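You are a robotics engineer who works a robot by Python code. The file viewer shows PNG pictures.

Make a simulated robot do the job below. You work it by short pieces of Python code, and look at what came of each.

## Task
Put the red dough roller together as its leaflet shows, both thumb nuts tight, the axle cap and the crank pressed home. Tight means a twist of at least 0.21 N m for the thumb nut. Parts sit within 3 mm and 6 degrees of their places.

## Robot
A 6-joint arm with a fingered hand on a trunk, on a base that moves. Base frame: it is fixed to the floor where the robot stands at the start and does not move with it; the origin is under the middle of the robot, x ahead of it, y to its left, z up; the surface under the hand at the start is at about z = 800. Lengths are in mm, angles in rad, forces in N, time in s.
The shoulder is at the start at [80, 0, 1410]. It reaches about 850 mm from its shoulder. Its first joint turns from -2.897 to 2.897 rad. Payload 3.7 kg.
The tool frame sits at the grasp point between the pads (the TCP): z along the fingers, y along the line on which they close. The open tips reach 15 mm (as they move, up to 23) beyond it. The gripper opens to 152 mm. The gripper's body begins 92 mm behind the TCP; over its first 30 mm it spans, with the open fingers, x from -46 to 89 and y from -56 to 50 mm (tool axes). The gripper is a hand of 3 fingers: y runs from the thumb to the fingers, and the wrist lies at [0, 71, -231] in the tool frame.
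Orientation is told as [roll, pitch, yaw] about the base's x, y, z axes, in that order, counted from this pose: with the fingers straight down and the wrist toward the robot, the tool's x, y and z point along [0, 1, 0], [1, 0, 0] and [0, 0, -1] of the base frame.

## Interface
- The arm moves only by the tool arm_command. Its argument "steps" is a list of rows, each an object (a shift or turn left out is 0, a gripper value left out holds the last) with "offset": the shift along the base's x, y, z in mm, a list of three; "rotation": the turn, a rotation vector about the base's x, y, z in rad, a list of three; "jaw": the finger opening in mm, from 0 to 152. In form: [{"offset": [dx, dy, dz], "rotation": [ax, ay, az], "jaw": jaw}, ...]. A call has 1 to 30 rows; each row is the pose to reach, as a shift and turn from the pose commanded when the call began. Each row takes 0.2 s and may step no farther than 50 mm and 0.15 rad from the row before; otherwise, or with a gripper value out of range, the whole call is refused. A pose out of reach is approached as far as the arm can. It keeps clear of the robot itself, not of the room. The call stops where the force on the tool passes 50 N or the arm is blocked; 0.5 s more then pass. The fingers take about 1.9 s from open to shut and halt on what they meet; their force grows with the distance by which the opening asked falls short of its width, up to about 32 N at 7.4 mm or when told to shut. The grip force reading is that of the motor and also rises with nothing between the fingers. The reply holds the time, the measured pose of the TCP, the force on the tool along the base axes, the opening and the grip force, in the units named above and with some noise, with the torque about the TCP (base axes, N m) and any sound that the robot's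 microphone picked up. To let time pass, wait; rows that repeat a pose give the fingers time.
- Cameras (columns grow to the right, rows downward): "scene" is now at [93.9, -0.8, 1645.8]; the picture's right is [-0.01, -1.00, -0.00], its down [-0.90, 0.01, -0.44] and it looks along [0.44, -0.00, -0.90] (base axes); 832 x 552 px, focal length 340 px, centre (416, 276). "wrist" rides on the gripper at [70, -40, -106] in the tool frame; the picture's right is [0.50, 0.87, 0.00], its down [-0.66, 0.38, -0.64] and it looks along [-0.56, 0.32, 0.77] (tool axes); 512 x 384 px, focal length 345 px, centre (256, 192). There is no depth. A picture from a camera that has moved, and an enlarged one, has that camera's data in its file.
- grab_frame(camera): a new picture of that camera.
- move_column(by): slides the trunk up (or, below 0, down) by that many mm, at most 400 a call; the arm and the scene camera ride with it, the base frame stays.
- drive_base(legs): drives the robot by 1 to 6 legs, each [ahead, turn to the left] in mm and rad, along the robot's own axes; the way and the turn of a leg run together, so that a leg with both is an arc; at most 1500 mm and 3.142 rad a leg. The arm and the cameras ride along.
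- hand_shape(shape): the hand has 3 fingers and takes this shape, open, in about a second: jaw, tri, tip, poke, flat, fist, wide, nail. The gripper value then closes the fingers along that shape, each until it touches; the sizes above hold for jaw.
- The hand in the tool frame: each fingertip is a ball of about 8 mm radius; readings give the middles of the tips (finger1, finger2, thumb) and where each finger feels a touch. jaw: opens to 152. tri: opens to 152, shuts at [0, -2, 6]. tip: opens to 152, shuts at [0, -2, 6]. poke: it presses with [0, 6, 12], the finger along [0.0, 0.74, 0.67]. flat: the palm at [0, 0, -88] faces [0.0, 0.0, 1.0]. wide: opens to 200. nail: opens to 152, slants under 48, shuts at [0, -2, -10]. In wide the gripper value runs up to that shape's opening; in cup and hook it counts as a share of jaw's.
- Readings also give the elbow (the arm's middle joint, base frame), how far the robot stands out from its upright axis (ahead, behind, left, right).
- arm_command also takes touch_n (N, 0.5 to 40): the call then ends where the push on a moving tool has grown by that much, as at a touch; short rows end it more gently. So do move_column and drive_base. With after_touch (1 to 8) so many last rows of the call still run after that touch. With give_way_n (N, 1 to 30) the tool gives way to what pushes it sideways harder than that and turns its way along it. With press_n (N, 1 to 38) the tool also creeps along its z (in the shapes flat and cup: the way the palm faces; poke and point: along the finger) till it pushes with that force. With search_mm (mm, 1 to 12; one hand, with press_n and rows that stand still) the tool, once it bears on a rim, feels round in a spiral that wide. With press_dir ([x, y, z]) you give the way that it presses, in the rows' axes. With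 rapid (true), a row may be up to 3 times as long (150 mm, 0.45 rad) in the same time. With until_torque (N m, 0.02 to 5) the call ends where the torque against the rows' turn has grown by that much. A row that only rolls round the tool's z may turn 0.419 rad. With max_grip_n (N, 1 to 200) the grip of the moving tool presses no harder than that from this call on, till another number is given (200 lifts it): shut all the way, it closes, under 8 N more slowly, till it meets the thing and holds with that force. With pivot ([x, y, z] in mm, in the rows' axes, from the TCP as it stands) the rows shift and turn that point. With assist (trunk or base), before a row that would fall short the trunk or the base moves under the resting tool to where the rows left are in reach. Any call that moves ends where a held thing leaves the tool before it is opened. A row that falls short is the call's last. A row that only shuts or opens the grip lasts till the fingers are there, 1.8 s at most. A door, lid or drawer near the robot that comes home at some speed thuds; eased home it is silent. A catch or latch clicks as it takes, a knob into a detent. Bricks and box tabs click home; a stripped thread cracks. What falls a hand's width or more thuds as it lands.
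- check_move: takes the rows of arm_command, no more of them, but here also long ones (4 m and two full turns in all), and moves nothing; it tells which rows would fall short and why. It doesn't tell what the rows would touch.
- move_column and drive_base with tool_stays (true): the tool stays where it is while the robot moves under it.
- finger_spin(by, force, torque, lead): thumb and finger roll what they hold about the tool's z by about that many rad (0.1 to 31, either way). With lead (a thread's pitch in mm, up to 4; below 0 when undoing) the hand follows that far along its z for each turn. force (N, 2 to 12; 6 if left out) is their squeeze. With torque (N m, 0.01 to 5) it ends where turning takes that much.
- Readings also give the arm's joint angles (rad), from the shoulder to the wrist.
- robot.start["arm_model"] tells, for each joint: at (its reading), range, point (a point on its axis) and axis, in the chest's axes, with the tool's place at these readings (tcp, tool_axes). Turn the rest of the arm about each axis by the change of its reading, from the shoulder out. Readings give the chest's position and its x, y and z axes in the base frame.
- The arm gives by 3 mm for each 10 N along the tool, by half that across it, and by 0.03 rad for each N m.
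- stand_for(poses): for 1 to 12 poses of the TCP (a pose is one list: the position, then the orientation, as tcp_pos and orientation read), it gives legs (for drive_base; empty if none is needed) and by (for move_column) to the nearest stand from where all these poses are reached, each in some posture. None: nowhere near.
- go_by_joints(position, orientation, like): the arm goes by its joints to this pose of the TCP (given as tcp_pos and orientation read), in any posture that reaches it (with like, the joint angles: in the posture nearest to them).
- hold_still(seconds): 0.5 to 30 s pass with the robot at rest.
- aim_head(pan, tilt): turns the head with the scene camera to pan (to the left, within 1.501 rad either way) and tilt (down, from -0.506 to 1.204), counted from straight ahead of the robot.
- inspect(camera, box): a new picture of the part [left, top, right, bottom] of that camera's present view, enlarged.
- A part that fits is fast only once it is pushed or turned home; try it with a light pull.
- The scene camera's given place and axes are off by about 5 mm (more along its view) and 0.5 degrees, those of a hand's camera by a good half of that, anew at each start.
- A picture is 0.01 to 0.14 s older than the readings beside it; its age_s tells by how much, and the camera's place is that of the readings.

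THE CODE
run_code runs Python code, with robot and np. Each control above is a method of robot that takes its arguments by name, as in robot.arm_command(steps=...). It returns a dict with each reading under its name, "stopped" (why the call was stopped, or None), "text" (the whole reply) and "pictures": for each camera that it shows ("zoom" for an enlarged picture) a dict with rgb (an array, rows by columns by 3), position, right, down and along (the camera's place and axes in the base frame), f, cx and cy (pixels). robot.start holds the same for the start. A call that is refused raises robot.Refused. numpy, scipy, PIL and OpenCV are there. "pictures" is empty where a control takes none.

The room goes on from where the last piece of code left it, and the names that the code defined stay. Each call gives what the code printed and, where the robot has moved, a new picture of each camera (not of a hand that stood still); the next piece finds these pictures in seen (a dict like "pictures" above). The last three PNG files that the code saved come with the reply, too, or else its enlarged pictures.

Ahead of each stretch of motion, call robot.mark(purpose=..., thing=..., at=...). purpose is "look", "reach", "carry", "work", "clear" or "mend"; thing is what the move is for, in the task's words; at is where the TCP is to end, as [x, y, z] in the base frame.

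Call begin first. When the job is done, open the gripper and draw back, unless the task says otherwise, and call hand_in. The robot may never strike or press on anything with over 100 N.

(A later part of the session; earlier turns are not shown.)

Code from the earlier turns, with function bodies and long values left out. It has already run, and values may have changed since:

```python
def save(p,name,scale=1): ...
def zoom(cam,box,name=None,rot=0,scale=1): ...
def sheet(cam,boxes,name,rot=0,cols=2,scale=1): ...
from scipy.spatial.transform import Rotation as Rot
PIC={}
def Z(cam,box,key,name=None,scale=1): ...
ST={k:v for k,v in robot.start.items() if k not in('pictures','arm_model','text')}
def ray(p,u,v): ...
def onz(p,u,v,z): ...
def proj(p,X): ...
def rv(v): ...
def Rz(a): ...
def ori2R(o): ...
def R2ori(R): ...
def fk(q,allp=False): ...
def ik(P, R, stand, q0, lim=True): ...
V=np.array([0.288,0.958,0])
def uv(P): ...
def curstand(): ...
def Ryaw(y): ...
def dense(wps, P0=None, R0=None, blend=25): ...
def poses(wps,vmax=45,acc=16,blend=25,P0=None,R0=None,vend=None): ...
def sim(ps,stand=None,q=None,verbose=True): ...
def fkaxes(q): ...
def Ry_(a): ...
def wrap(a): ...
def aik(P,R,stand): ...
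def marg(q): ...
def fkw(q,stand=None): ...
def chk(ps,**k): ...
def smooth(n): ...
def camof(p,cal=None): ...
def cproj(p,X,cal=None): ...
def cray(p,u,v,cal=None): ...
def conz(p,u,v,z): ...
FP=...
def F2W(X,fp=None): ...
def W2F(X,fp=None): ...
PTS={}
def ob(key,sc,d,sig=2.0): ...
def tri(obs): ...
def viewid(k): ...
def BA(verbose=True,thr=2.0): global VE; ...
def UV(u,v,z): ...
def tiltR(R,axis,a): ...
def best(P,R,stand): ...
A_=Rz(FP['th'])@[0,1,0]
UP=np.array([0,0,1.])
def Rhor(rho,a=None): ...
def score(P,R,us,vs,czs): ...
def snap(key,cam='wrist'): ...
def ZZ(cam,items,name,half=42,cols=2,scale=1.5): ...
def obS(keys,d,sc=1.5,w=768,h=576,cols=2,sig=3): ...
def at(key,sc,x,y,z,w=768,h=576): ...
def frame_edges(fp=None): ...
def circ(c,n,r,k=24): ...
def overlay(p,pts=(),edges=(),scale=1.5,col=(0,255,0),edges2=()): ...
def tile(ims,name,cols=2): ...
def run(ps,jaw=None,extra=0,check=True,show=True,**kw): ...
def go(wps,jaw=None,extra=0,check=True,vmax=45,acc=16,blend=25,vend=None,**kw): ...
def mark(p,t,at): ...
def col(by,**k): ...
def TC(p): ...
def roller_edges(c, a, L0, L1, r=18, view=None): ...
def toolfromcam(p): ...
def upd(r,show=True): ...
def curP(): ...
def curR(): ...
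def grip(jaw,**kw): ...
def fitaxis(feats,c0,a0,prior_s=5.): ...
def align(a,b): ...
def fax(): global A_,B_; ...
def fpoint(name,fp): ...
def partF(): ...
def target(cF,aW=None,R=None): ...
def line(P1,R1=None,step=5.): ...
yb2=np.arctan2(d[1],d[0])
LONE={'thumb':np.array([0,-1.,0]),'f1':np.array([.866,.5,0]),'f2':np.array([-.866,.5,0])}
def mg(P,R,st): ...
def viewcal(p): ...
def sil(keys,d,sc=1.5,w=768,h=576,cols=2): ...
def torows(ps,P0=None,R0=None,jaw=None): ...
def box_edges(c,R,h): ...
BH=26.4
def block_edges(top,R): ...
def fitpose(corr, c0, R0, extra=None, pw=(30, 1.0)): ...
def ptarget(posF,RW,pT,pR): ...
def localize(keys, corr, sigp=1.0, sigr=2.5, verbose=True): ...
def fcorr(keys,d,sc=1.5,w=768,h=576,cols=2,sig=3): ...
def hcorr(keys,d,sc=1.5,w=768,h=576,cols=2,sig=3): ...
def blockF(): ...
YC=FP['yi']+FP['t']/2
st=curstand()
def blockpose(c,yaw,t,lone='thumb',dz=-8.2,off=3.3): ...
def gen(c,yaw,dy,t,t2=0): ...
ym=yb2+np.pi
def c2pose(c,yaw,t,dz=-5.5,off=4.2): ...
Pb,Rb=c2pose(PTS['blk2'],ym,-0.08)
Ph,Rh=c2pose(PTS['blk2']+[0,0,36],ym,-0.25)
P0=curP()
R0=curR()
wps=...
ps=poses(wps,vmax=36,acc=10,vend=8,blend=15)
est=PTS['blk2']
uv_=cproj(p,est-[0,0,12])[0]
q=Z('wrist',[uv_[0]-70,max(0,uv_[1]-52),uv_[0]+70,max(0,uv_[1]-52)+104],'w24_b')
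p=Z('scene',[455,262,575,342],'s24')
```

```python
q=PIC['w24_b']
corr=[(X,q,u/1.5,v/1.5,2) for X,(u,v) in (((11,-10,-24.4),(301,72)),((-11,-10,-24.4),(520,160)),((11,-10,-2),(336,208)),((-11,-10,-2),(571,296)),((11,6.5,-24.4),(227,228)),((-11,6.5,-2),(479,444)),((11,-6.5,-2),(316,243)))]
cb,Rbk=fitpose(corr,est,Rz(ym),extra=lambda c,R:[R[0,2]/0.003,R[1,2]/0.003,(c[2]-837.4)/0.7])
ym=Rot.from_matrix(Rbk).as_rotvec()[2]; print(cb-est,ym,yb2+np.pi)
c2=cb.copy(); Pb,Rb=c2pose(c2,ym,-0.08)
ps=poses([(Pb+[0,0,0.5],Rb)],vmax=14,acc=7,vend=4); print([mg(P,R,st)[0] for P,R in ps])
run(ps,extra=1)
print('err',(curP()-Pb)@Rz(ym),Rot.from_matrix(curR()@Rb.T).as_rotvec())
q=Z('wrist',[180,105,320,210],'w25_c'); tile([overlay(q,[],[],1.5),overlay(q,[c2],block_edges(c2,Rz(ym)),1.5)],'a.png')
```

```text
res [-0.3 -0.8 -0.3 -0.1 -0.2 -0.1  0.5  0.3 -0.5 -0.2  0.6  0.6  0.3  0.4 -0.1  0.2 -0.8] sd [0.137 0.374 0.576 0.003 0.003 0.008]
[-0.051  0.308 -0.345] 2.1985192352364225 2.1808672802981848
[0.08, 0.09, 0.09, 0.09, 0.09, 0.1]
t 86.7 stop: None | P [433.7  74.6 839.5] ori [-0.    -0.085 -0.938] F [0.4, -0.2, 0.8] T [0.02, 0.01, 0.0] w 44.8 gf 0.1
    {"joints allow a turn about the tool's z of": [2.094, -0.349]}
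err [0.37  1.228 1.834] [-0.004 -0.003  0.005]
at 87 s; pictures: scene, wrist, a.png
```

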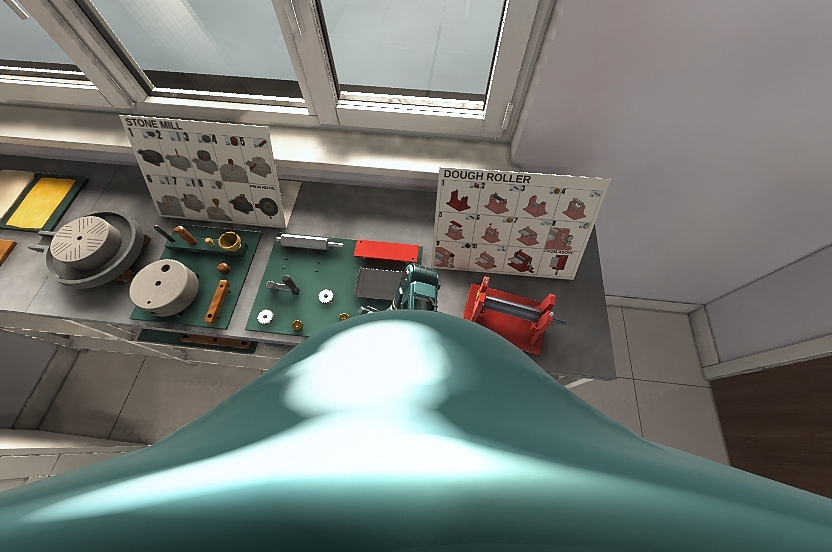

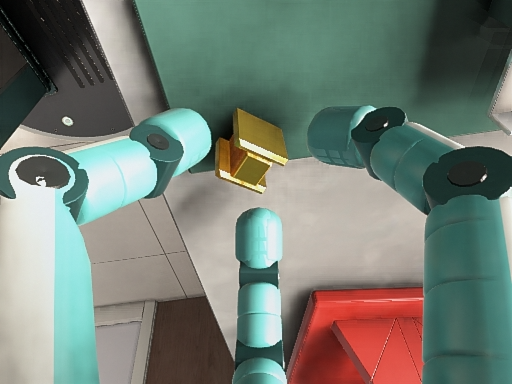

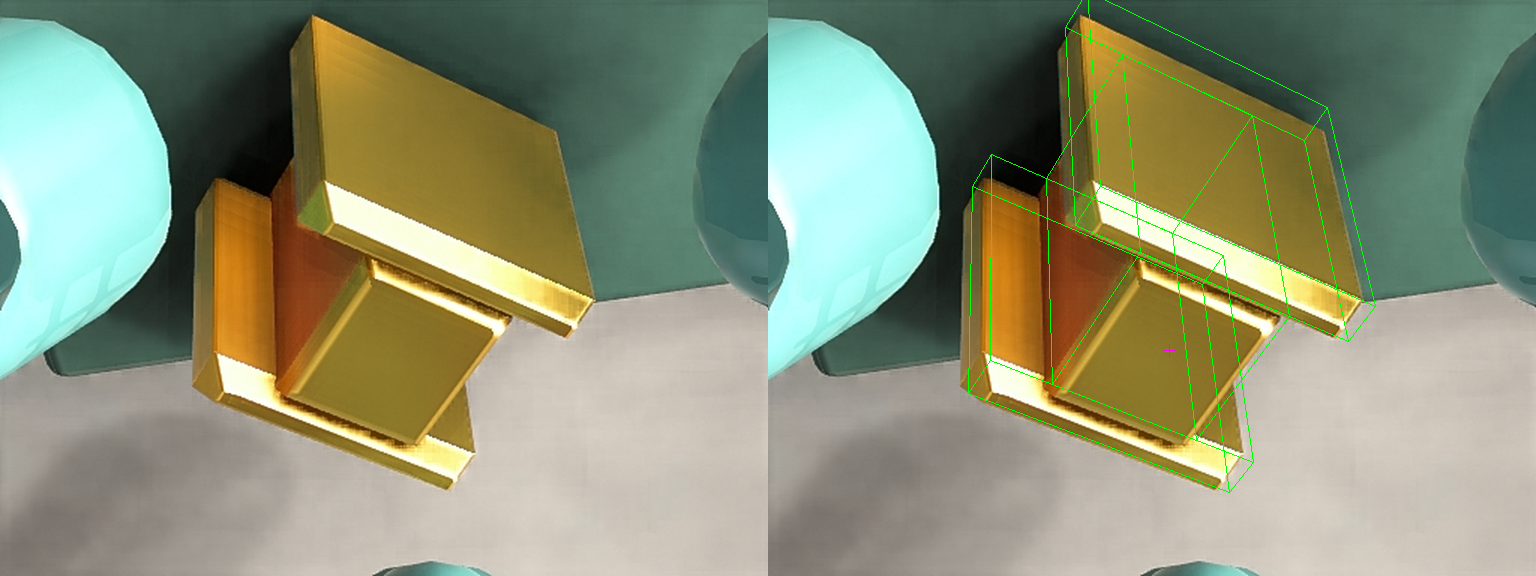

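```python
hc=hcorr(['w25_c'],[((11,-10,-24.4),(313,16)),((-11,-10,-24.4),(556,131)),((11,-10,-2),(324,181)),((-11,-10,-2),(594,299)),((11,6.5,-24.4),(216,178)),((-11,6.5,-2),(474,453)),((11,10,-2),(192,385))])
bT0=Rb.T@(c2-Pb); bR0=Rb.T@Rz(ym)
upT=curR().T@UP
bT,bR=fitpose(hc,bT0,bR0,extra=lambda c,R:list(np.cross(R[:,2],upT)/0.004))
d=curR()@(bT-bT0); print(bT,bT0,d@Rz(ym))
off=[float(x) for x in d]
r=upd(robot.arm_command(steps=[{'offset':off},{'offset':off,'jaw':0.}]+[{'offset':off,'jaw':0.}]*5,max_grip_n=7)); print(ST['fingertips'])
q=Z('wrist',[180,105,320,210],'w26_c'); tile([overlay(q,[],[],1.5),overlay(TC(q),[bT0],block_edges(bT0,bR0),1.5)],'a.png')
```

```text
res [-0.  -0.4 -0.4 -0.1 -0.2 -0.1 -0.1  0.4  0.2 -0.1  0.1  0.2  0.5  0.1  0.1  0.1  0. ] sd [0.396 0.221 0.672 0.004 0.004 0.007]
[ 0.068 -3.586  2.538] [-0.    -3.76   0.518] [-0.345 -0.069 -1.998]
t 89.4 stop: None | P [434.6  74.2 838.1] ori [ 0.001 -0.088 -0.937] F [-0.7, 0.2, -0.2] T [0.0, 0.0, -0.05] w 21.0 gf 5.8
    {'mean force': [-0.06, 0.01, -0.09], 'touch': [[11.1, 6.5, 6.1], [-9.6, 8.3, 6.0], [0.5, -14.4, 5.4]], "joints allow a turn about the tool's z of": [2.094, -0.349]}
[[16.8, 9.6, 6.3], [-15.6, 9.0, 5.8], [-0.2, -16.4, 5.1]]
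at 89 s; pictures: scene, wrist, a.png
```

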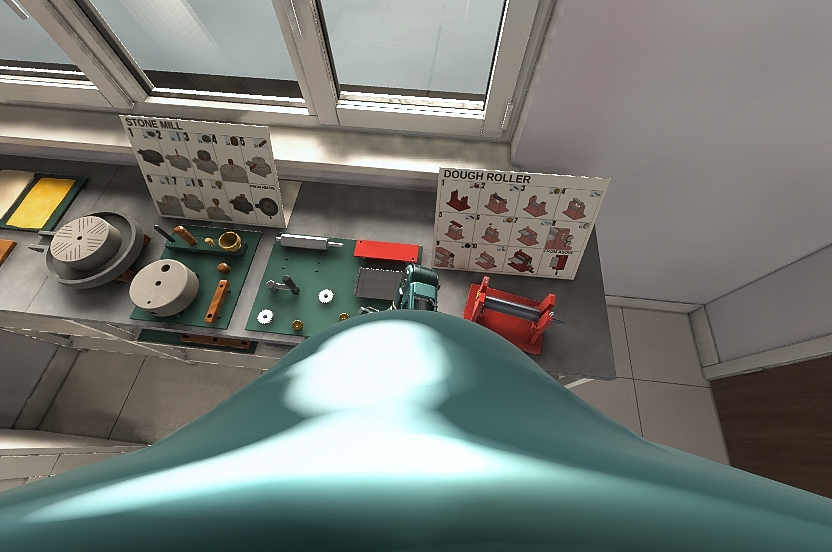

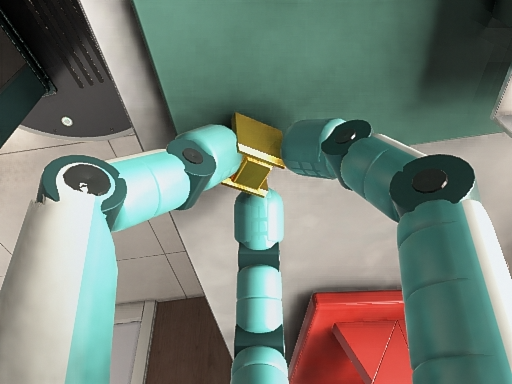

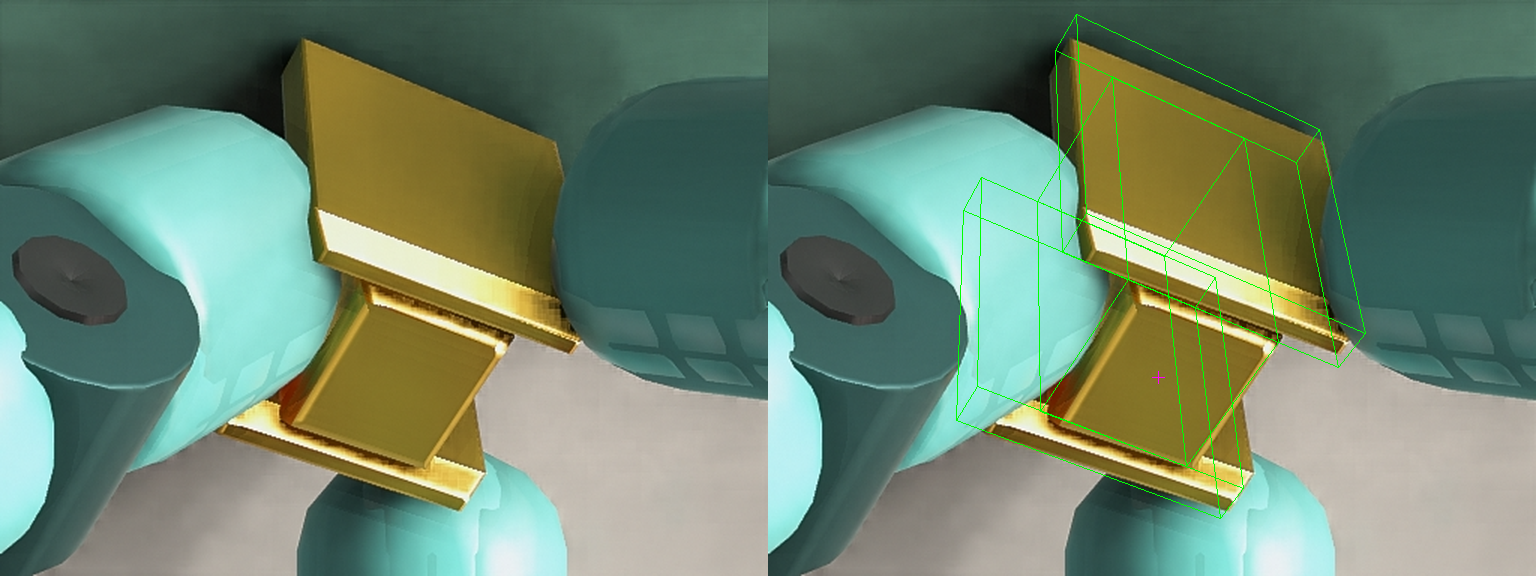

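```python
bT,bR=bT0.copy(),bR0.copy()
Pf,Rf=ptarget([0,-YC,156+BH],Rz(FP['th']),bT,bR)
P0=curP();R0=curR()
wps=[(P0+[0,0,25],tiltR(Ryaw(np.radians(-62)),-V,0.16)),(UV(410,150,940),tiltR(Ryaw(np.radians(-110)),-V,0.15)),(F2W([-5,125,206]),tiltR(Ryaw(np.radians(-148)),-V,0.05)),(F2W([0,-20,203]),Ryaw(np.radians(-192))),(Pf+[0,0,14],Rf),(Pf,Rf)]
ps=poses(wps,vmax=45,acc=12,vend=7,blend=18); print(len(ps),[mg(P,R,st)[0] for P,R in ps])
print([tuple(W2F(P+R@(bT-bR[:,2]*BH)).round(0).astype(int).tolist()) for P,R in ps])
```

```text
25 [0.1, 0.11, 0.12, 0.12, 0.14, 0.15, 0.17, 0.2, 0.23, 0.23, 0.24, 0.24, 0.26, 0.27, 0.3, 0.34, 0.37, 0.41, 0.45, 0.48, 0.5, 0.45, 0.42, 0.41, 0.42]
[(-127, 247, 7), (-126, 248, 17), (-124, 247, 31), (-120, 241, 43), (-116, 235, 55), (-112, 229, 68), (-107, 222, 80), (-103, 216, 92), (-97, 209, 105), (-80, 194, 119), (-61, 179, 133), (-42, 164, 148), (-23, 148, 163), (-4, 132, 176), (0, 108, 179), (2, 83, 178), (3, 57, 178), (4, 32, 177), (5, 6, 177), (5, -18, 176), (4, -41, 174), (2, -59, 172), (1, -73, 170), (0, -81, 163), (0, -81, 156)]
at 89 s; pictures: none, as the robot has not moved
```

```python
mark('carry','second brass block',Pf)
run(ps,extra=1)
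print(ST['fingertips'],ST['joint angles'],blockF())
p=snap('W27'); c=curP()+curR()@bT; Rk=curR()@bR
overlay(p,[],frame_edges(),2.5,edges2=block_edges(c,Rk)).save('a.png')
ZZ('wrist',{'w27_b':(256,155),'w27_f':(235,105)},'b.png',half=60)
```

```text
t 94.8 stop: None | P [ 391.5 -271.6  989.8] ori [-0.001 -0.076  2.659] F [-1.0, -0.2, -0.8] T [-0.01, 0.01, 0.01] w 21.1 gf 6.6
    {'touch': [[9.8, 7.1, 5.9], [-9.3, 8.4, 5.9], [-0.6, -13.5, 5.0]], "joints allow a turn about the tool's z of": [0.349, -1.222]}
[[16.8, 9.6, 6.3], [-14.7, 7.5, 5.1], [-0.2, -16.4, 5.1]] [0.901, 0.305, 0.0, 1.634, 0.34, -1.415, 2.58] ('bottom', array([  0.28, -82.11, 154.36]), 'rot', array([ 0.001, -0.004, -0.003]))
at 95 s; pictures: scene, wrist, a.png, b.png
```

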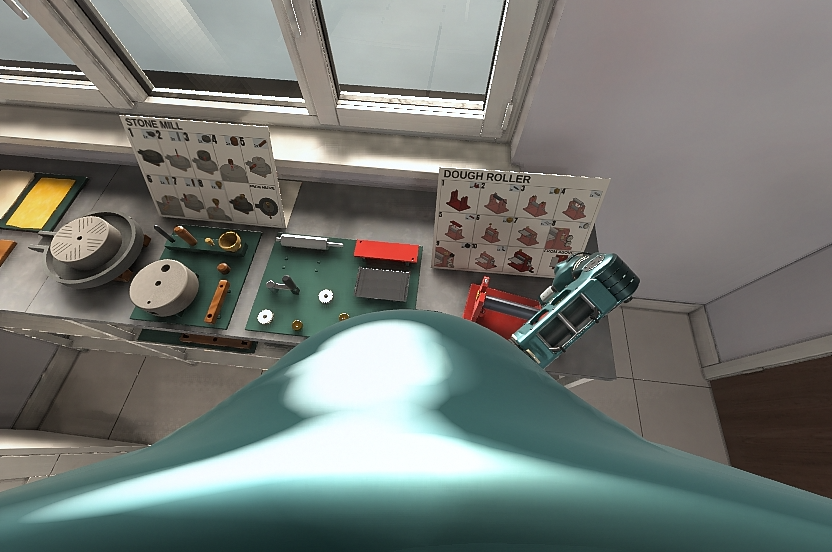

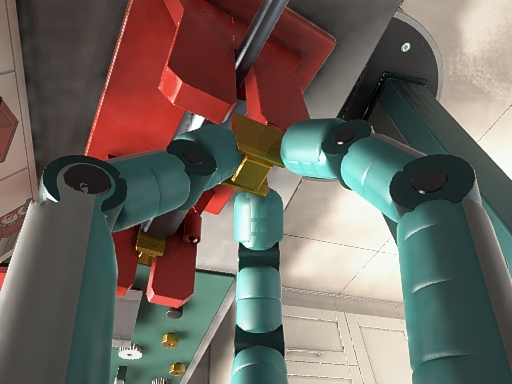

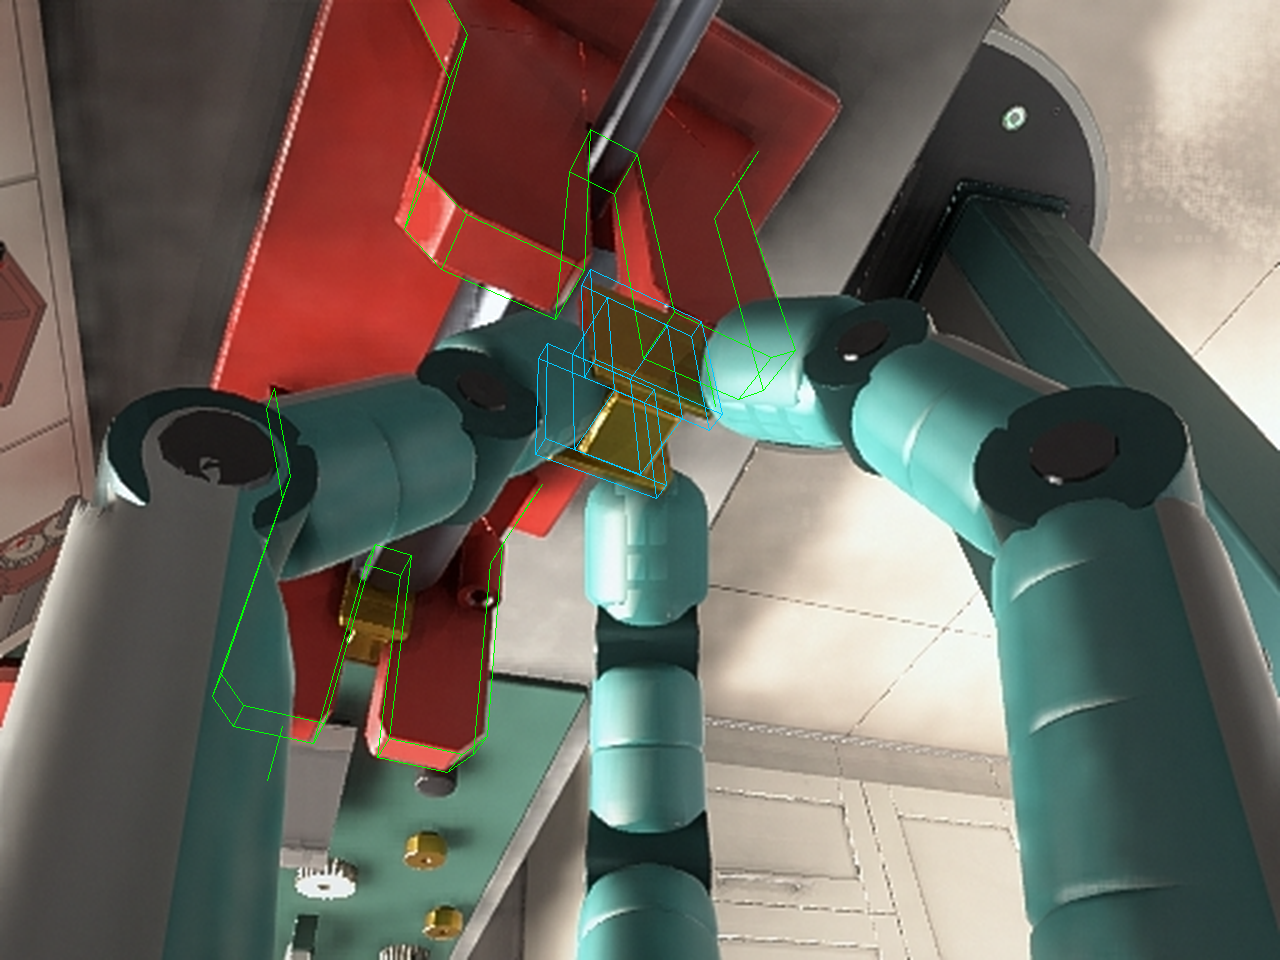

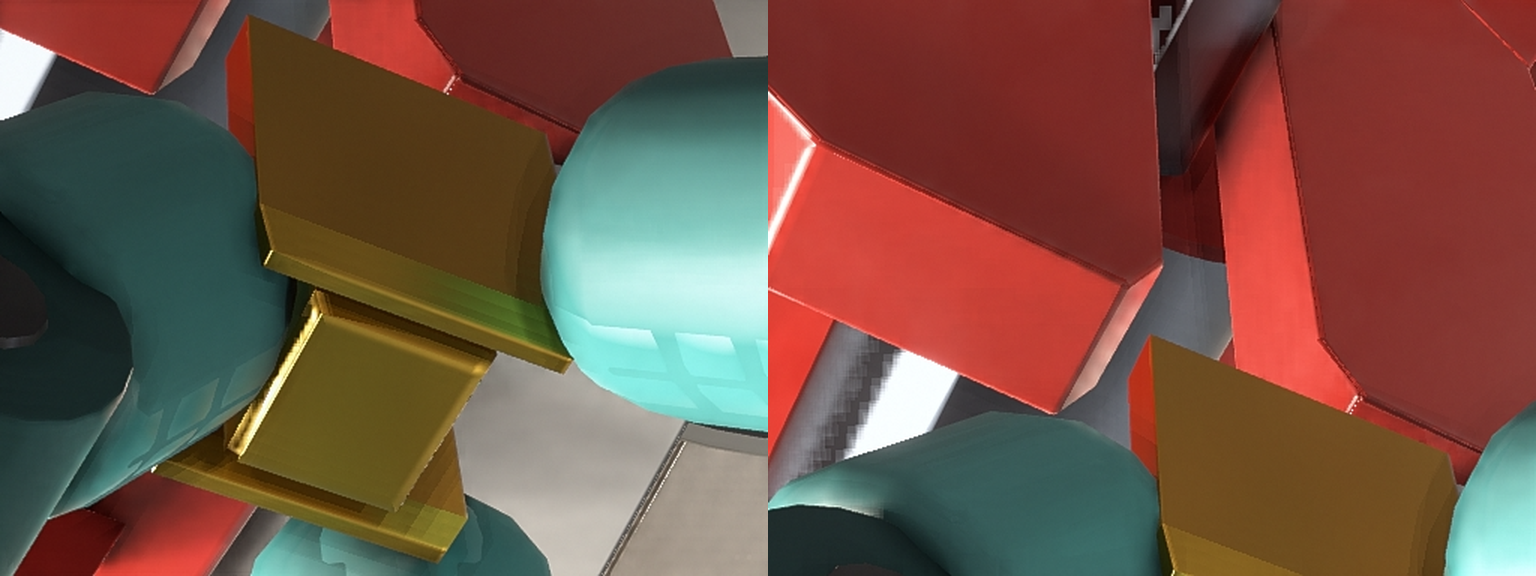

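```python
K=['w27_b','w27_f']
fo=[('F.R.top.o.f',(817,142)),('F.R.tops.o.f',(1125,287)),('F.R.tops.i.f',(1056,414)),('F.R.chs.o.f',(1163,265)),('F.R.chs.o.n',(1323,341)),('F.R.tops.o.n',(1361,396)),('F.R.chs.i.f',(1096,384))]
localize(K,fcorr(K,fo)+[(F2W(fpoint(n,FP)),'W27',u/2.5,v/2.5,1.0) for n,(u,v) in (('F.L.sock',(477,597)),('F.L.top.o.n',(445,770)),('F.L.tops.o.n',(373,755)),('F.R.knee.o.f',(465,33)),('F.R.ch.i.f',(396,218)))])
hc=hcorr(K,[((11,-10,-24.4),(248,15)),((-11,-10,-24.4),(545,133)),((11,-10,-2),(262,203)),((11,-6.5,-24.4),(227,57)),((-11,6.5,-2),(466,514)),((10,-7.8,0),(266,265)),((-10,-7.8,0),(562,373)),((-10,8.7,0),(442,562)),((5,-5.5,0),(324,316)),((5,5.5,0),(240,457))])
bT,bR=fitpose(hc,bT,bR); print(bT); print(blockF())
tile([overlay(TC(PIC[k]),[],block_edges(bT,bR),1.5) for k in K],'a.png')
```

```text
view res [ 1.9 -0.   0.7 -0.4 -0.4  0.2  0.4 -0.2 -1.5 -0.9 -0.1  0.1 -1.   1.9  1.   0.7 -0.5 -0.3 -0.1 -0.3 -1.1 -2.2  0.5  1.2] err [ 1.1  1.3  1.1  0.2 -0.1 -0. ] shift [-1.71  0.91  0.13]
res [ 0.2 -0.5 -0.3  0.1 -0.3  1.  -0.2  0.2 -0.3  1.8 -1.2 -1.2  1.1 -0.5 -1.1 -1.  -0.   1.2  2.1 -1.1] sd [0.333 0.183 0.533 0.006 0.007 0.006]
[ 0.121 -3.408  0.029]
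('bottom', array([ -1.73, -80.81, 155.  ]), 'rot', array([ 0.02 , -0.005,  0.051]))
at 95 s; pictures: a.png
```

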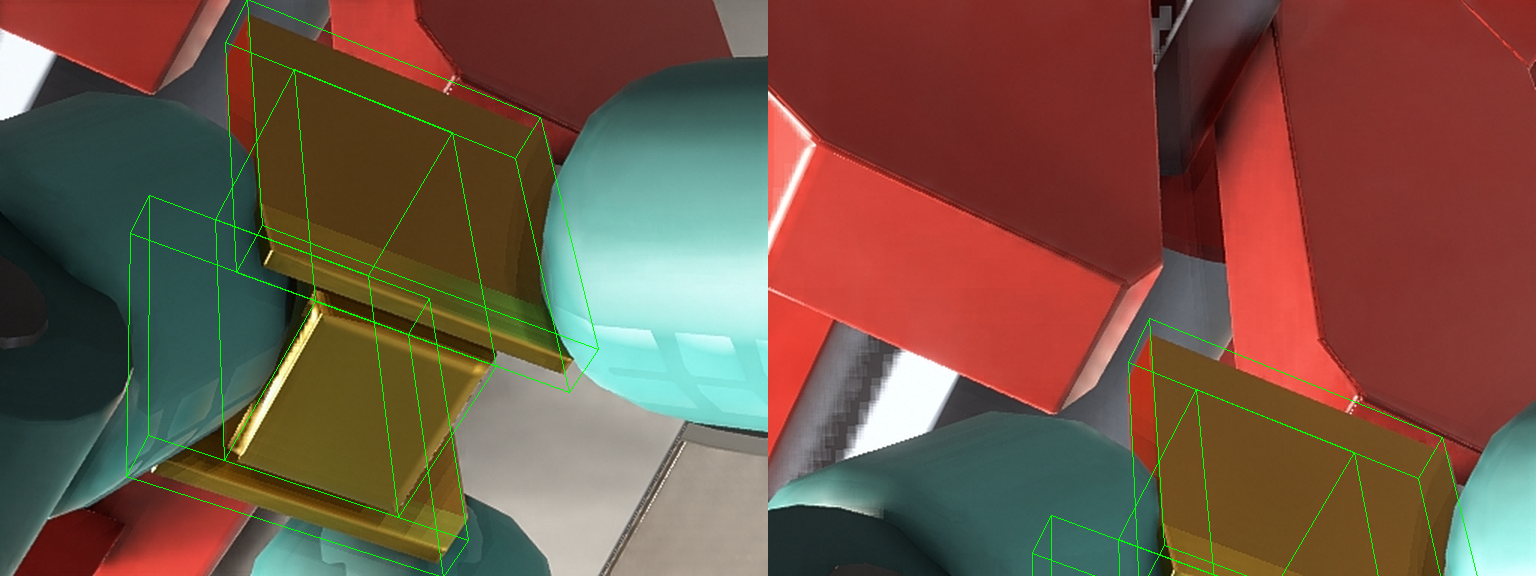

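```python
P1,R1=ptarget([0,-YC,148+BH],Rz(FP['th']),bT,bR); P2=P1-[0,0,148-128]
ps=line(P1,R1,3.5)+[(P1+(P2-P1)*k/7,R1) for k in range(1,8)]
mark('carry','second brass block',P2)
run(ps,touch_n=2.5)
print(blockF(),ST['fingertips'])
p=snap('W28'); ZZ('wrist',{'w28_b':(256,155),'w28_f':(235,115)},'b.png',half=60)
```

```text
t 97.5 stop: stopped in row 10: the force on the tool changed by as much as was asked; the commanded pose now lies on the row's line, as far along as the tool got | P [ 392.3 -270.9  966.6] ori [ 0.016 -0.077  2.609] F [0.0, 1.0, 0.7] T [-0.02, 0.0, 0.01] w 21.0 gf 7.1
    {'touch': [[11.0, 6.3, 5.6], [-9.3, 8.2, 6.2], [0.0, -13.7, 6.8]], "joints allow a turn about the tool's z of": [0.349, -1.396], 'stopped in row 10': "the force on the tool changed by as much as was asked; the commanded pose now lies on the row's line, as far along as the tool got"}
('bottom', array([  0.36, -81.33, 131.63]), 'rot', array([ 0.003, -0.004,  0.002])) [[16.8, 9.6, 6.3], [-15.0, 8.7, 6.4], [0.3, -15.4, 5.1]]
at 98 s; pictures: scene, wrist, b.png
```

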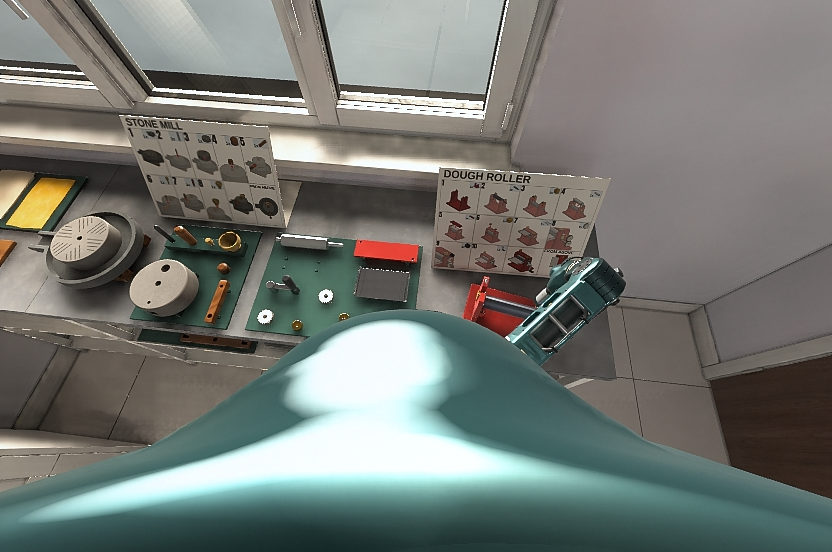

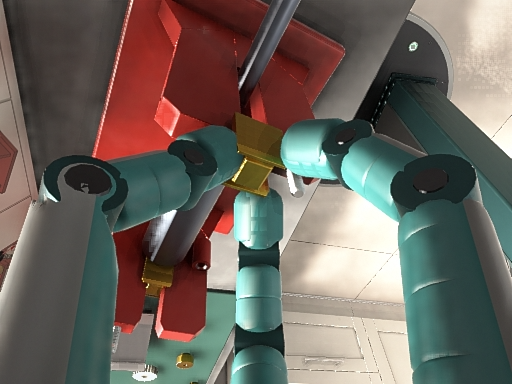

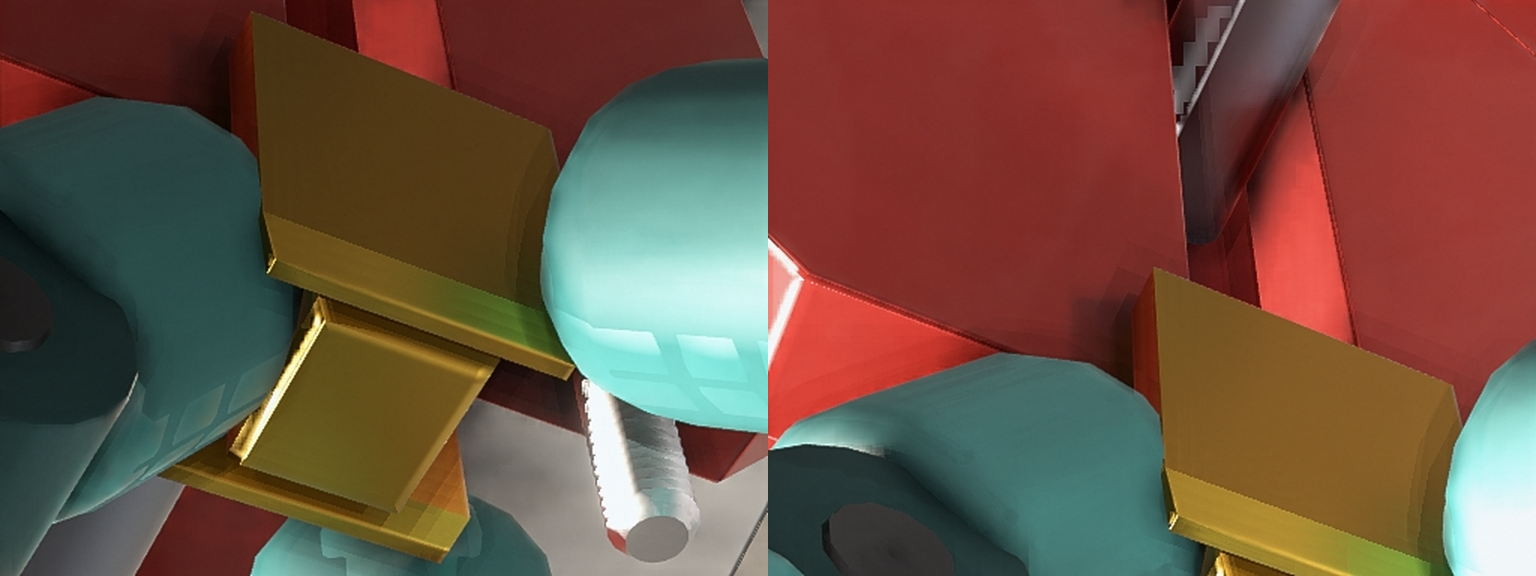

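```python
mark('clear','second brass block',curP()+[0,0,30])
r=upd(robot.arm_command(steps=[{'offset':[0,0,0.5],'jaw':44.},{'offset':[0,0,0.5],'jaw':44.},{'offset':[0,0,2],'jaw':44.},{'offset':[0,0,3],'jaw':44.}])); print(ST['fingertips'])
ZZ('wrist',{'w29_f':(235,110)},'b.png',half=70)
tile([overlay(PIC['w29_f'],[],[],1.5),overlay(PIC['w29_f'],[],frame_edges(),1.5,edges2=block_edges(F2W([0,-YC,85.3+BH]),Rz(FP['th'])))],'b.png')
```

```text
t 99.8 stop: None | P [ 391.5 -271.5  969.4] ori [ 0.021 -0.078  2.608] F [0.0, -0.1, -0.6] T [-0.02, 0.0, 0.02] w 41.5 gf 0.1
    {"joints allow a turn about the tool's z of": [0.349, -1.396]}
[[25.8, 15.3, 6.1], [-26.5, 14.6, 6.2], [-0.3, -28.1, 5.7]]
at 100 s; pictures: scene, wrist, b.png
```

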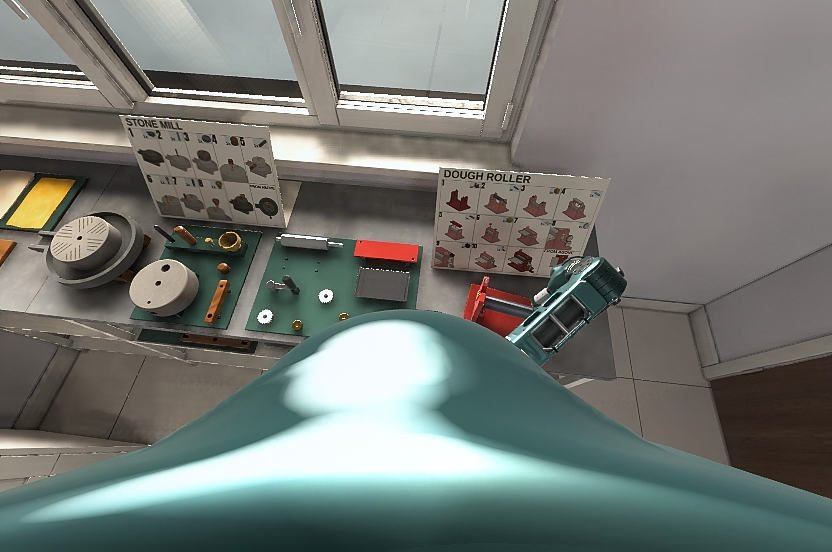

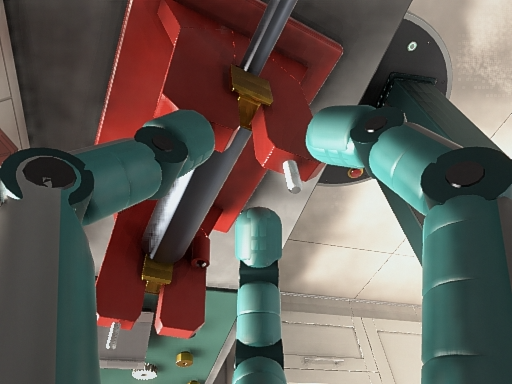

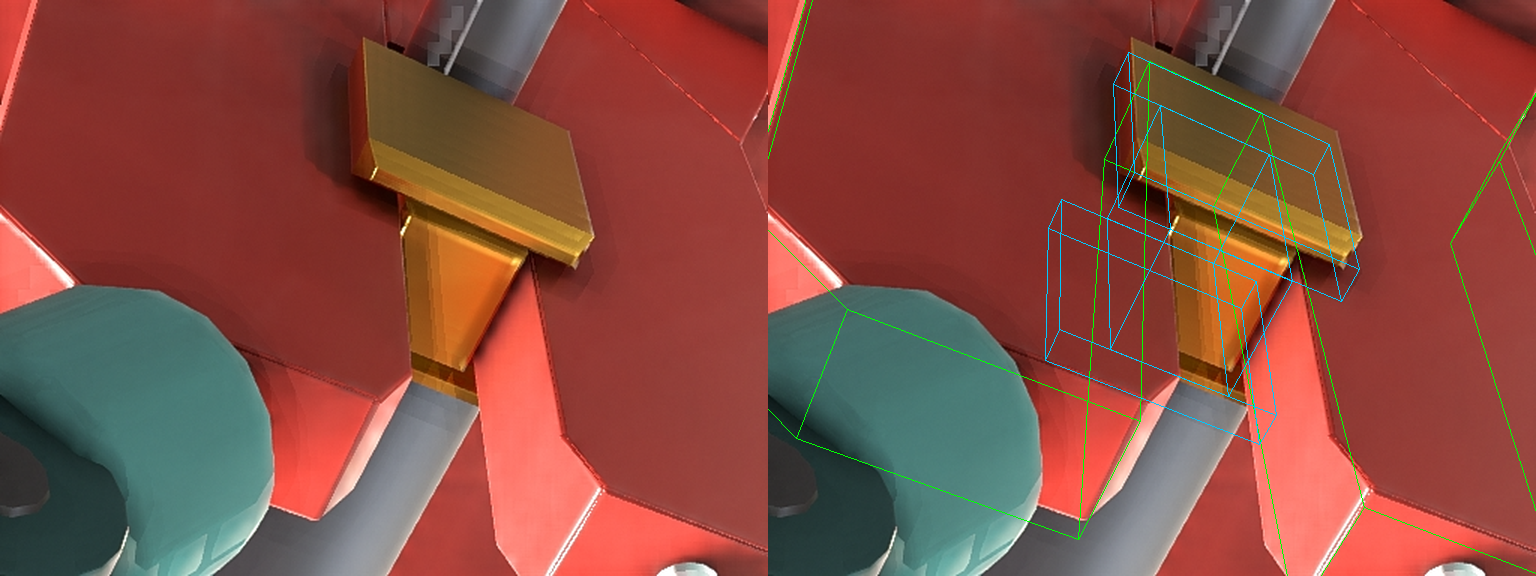

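```python
zr=PTS['dR'][2]; print(zr,uv(PTS['dR']))
for n,px in dict(dR=(1018,661),dBR=(740,588),dL=(135,433),lL=(268,213),lR=(1036,403),lBR=(855,358)).items():
    print(n,uv(conz(PIC['s0_rollers'],px[0]/1.5,px[1]/1.5,zr)).round(1))
cL=UV(645.5,532.7,zr); aL=Rz(-0.299)@[0,1,0]
def rollerpose(c,a,t):
    R=rv(-a*t)@Ryaw(np.arctan2(a[1],a[0])-np.pi/2-np.radians(120)); return c-R@(LONE['f2']*18.5+[0,0,3]),R
for t in (0.2,0.25,0.3):
    Pg,Rg=rollerpose(cL,aL,t); print(t,uv(Pg),[mg(Pg,Rg,st[:3]+(cz,)) for cz in (1220,1240,1260,1280)])
```

```text
830.6592335870811 [573.798 394.14  830.659]
dR [573.7 393.8 830.7]
dBR [574.4 463.8 830.7]
dL [575.  620.2 830.7]
lL [644.7 619.9 830.7]
lR [644.  417.6 830.7]
lBR [644.2 464.4 830.7]
0.2 [663.498 532.955 837.275] [(0.4, 0.74, 2.6), (0.43, 0.65, 2.6), (0.46, 0.53, 2.5), None]
0.25 [663.145 532.958 838.143] [(0.39, 0.83, 2.6), (0.41, 0.76, 2.6), (0.43, 0.66, 2.6), (0.47, 0.53, 2.5)]
0.3 [662.749 532.96  838.992] [(0.39, 0.91, 2.6), (0.4, 0.84, 2.6), (0.42, 0.76, 2.6), (0.44, 0.65, 2.6)]
at 100 s; pictures: none, as the robot has not moved
```

```python
cL=UV(644.9,532.7,zr); Pg,Rg=rollerpose(cL,aL,0.25)
dz=curstand()[3]-1255
Ph=Pg+[0,0,55+dz]
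P0=curP();R0=curR()
wps=[(P0+[0,0,45],R0),(UV(490,120,1050),tiltR(Ryaw(np.radians(-165)),-V,0.12)),(UV(590,380,1100),tiltR(Ryaw(np.radians(-142)),-V,0.22)),(Ph,Rg)]
ps=poses(wps,vmax=47,acc=13,vend=10,blend=22); print(len(ps),[mg(P,R,st)[0] for P,R in ps])
mark('reach','light roller',Pg)
run(ps,jaw=(3,88))
col(-dz)
p=snap('W30'); o=camof(p)[0]; cB=UV(644.9,533.7,zr)
overlay(p,[],roller_edges(cB,aL,-69.3,69.3,18,o)+roller_edges(cB,aL,-116,89,5.9,o),2.5).save('a.png')
print(ST['fingertips'])
```

```text
20 [0.38, 0.36, 0.37, 0.4, 0.43, 0.44, 0.43, 0.4, 0.41, 0.4, 0.37, 0.36, 0.35, 0.37, 0.37, 0.36, 0.36, 0.36, 0.37, 0.38]
t 104.4 stop: None | P [ 790.   320.5 1115.7] ori [ 0.22   0.118 -2.379] F [-0.2, -0.1, 0.7] T [-0.04, 0.0, 0.0] w 87.2 gf 0.0
    {"joints allow a turn about the tool's z of": [0.175, -0.698]}
t 107.7 stop: None | P [791.2 319.7 893.2] ori [ 0.22   0.122 -2.379] F [0.2, -0.1, -0.8] T [-0.01, 0.01, -0.01] w 87.2 gf 0.0
[[44.9, 26.0, 6.3], [-45.2, 26.5, 6.2], [0.4, -51.4, 5.4]]
at 108 s; pictures: scene, wrist, a.png
```

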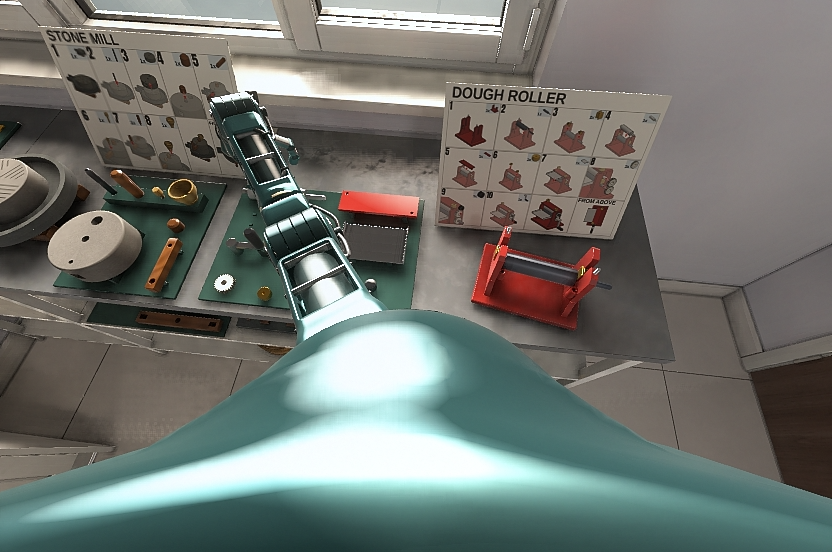

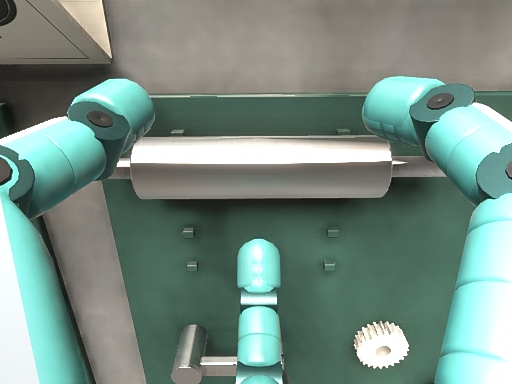

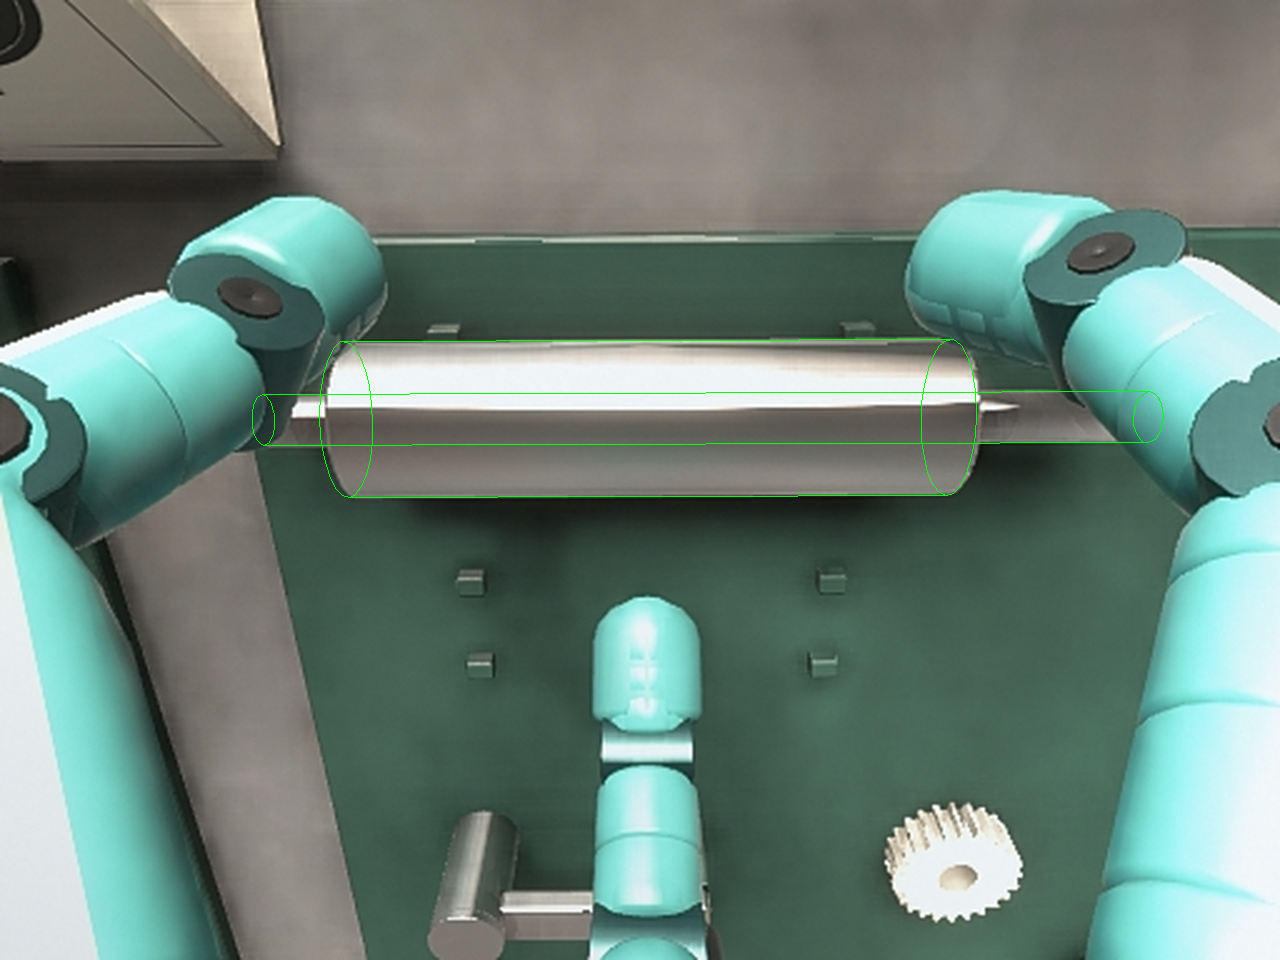

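```python
Z('scene',[465,220,620,335],'s30_frame'); Z('scene',[330,182,430,248],'s30_plate'); Z('scene',[325,212,425,278],'s30_tray')
cL=UV(644.9,531.4,zr); Pg,Rg=rollerpose(cL,aL,0.25)
go([(Pg+[0,0,1.0],Rg)],vmax=18,acc=9,vend=4)
print('err',uv(curP()-Pg))
r=upd(robot.arm_command(steps=[{'jaw':0.}]*4,max_grip_n=20)); print(ST['fingertips'])
p=snap('W31'); o=camof(p)[0]; cB=UV(644.9,532.9,zr)
overlay(p,[],roller_edges(cB,aL,-69.3,69.3,18,o)+roller_edges(cB,aL,-116,89,5.9,o),2).save('a.png')
overlay(PIC['s30_frame'],[],[],2).save('b.png')
```

```text
t 109.3 stop: None | P [786.9 318.7 837.5] ori [ 0.215  0.125 -2.382] F [0.4, 0.6, 0.1] T [0.0, 0.03, 0.01] w 87.2 gf 0.1
    {"joints allow a turn about the tool's z of": [0.175, -0.349]}
err [-0.49   0.256 -0.681]
t 113.0 stop: None | P [787.6 318.4 836.5] ori [ 0.218  0.125 -2.381] F [2.7, -0.8, 0.0] T [0.01, -0.02, -0.03] w 21.6 gf 20.2
    {'mean force': [0.5, -0.24, 0.01], 'touch': [[1.2, 2.6, 4.3], [-32.2, 18.6, 6.1], [-2.0, -2.4, 4.2]], "joints allow a turn about the tool's z of": [0.175, -0.349]}
[[5.6, 3.3, 5.6], [-36.9, 21.0, 4.8], [0.3, -6.8, 4.0]]
at 113 s; pictures: scene, wrist, a.png, b.png
```

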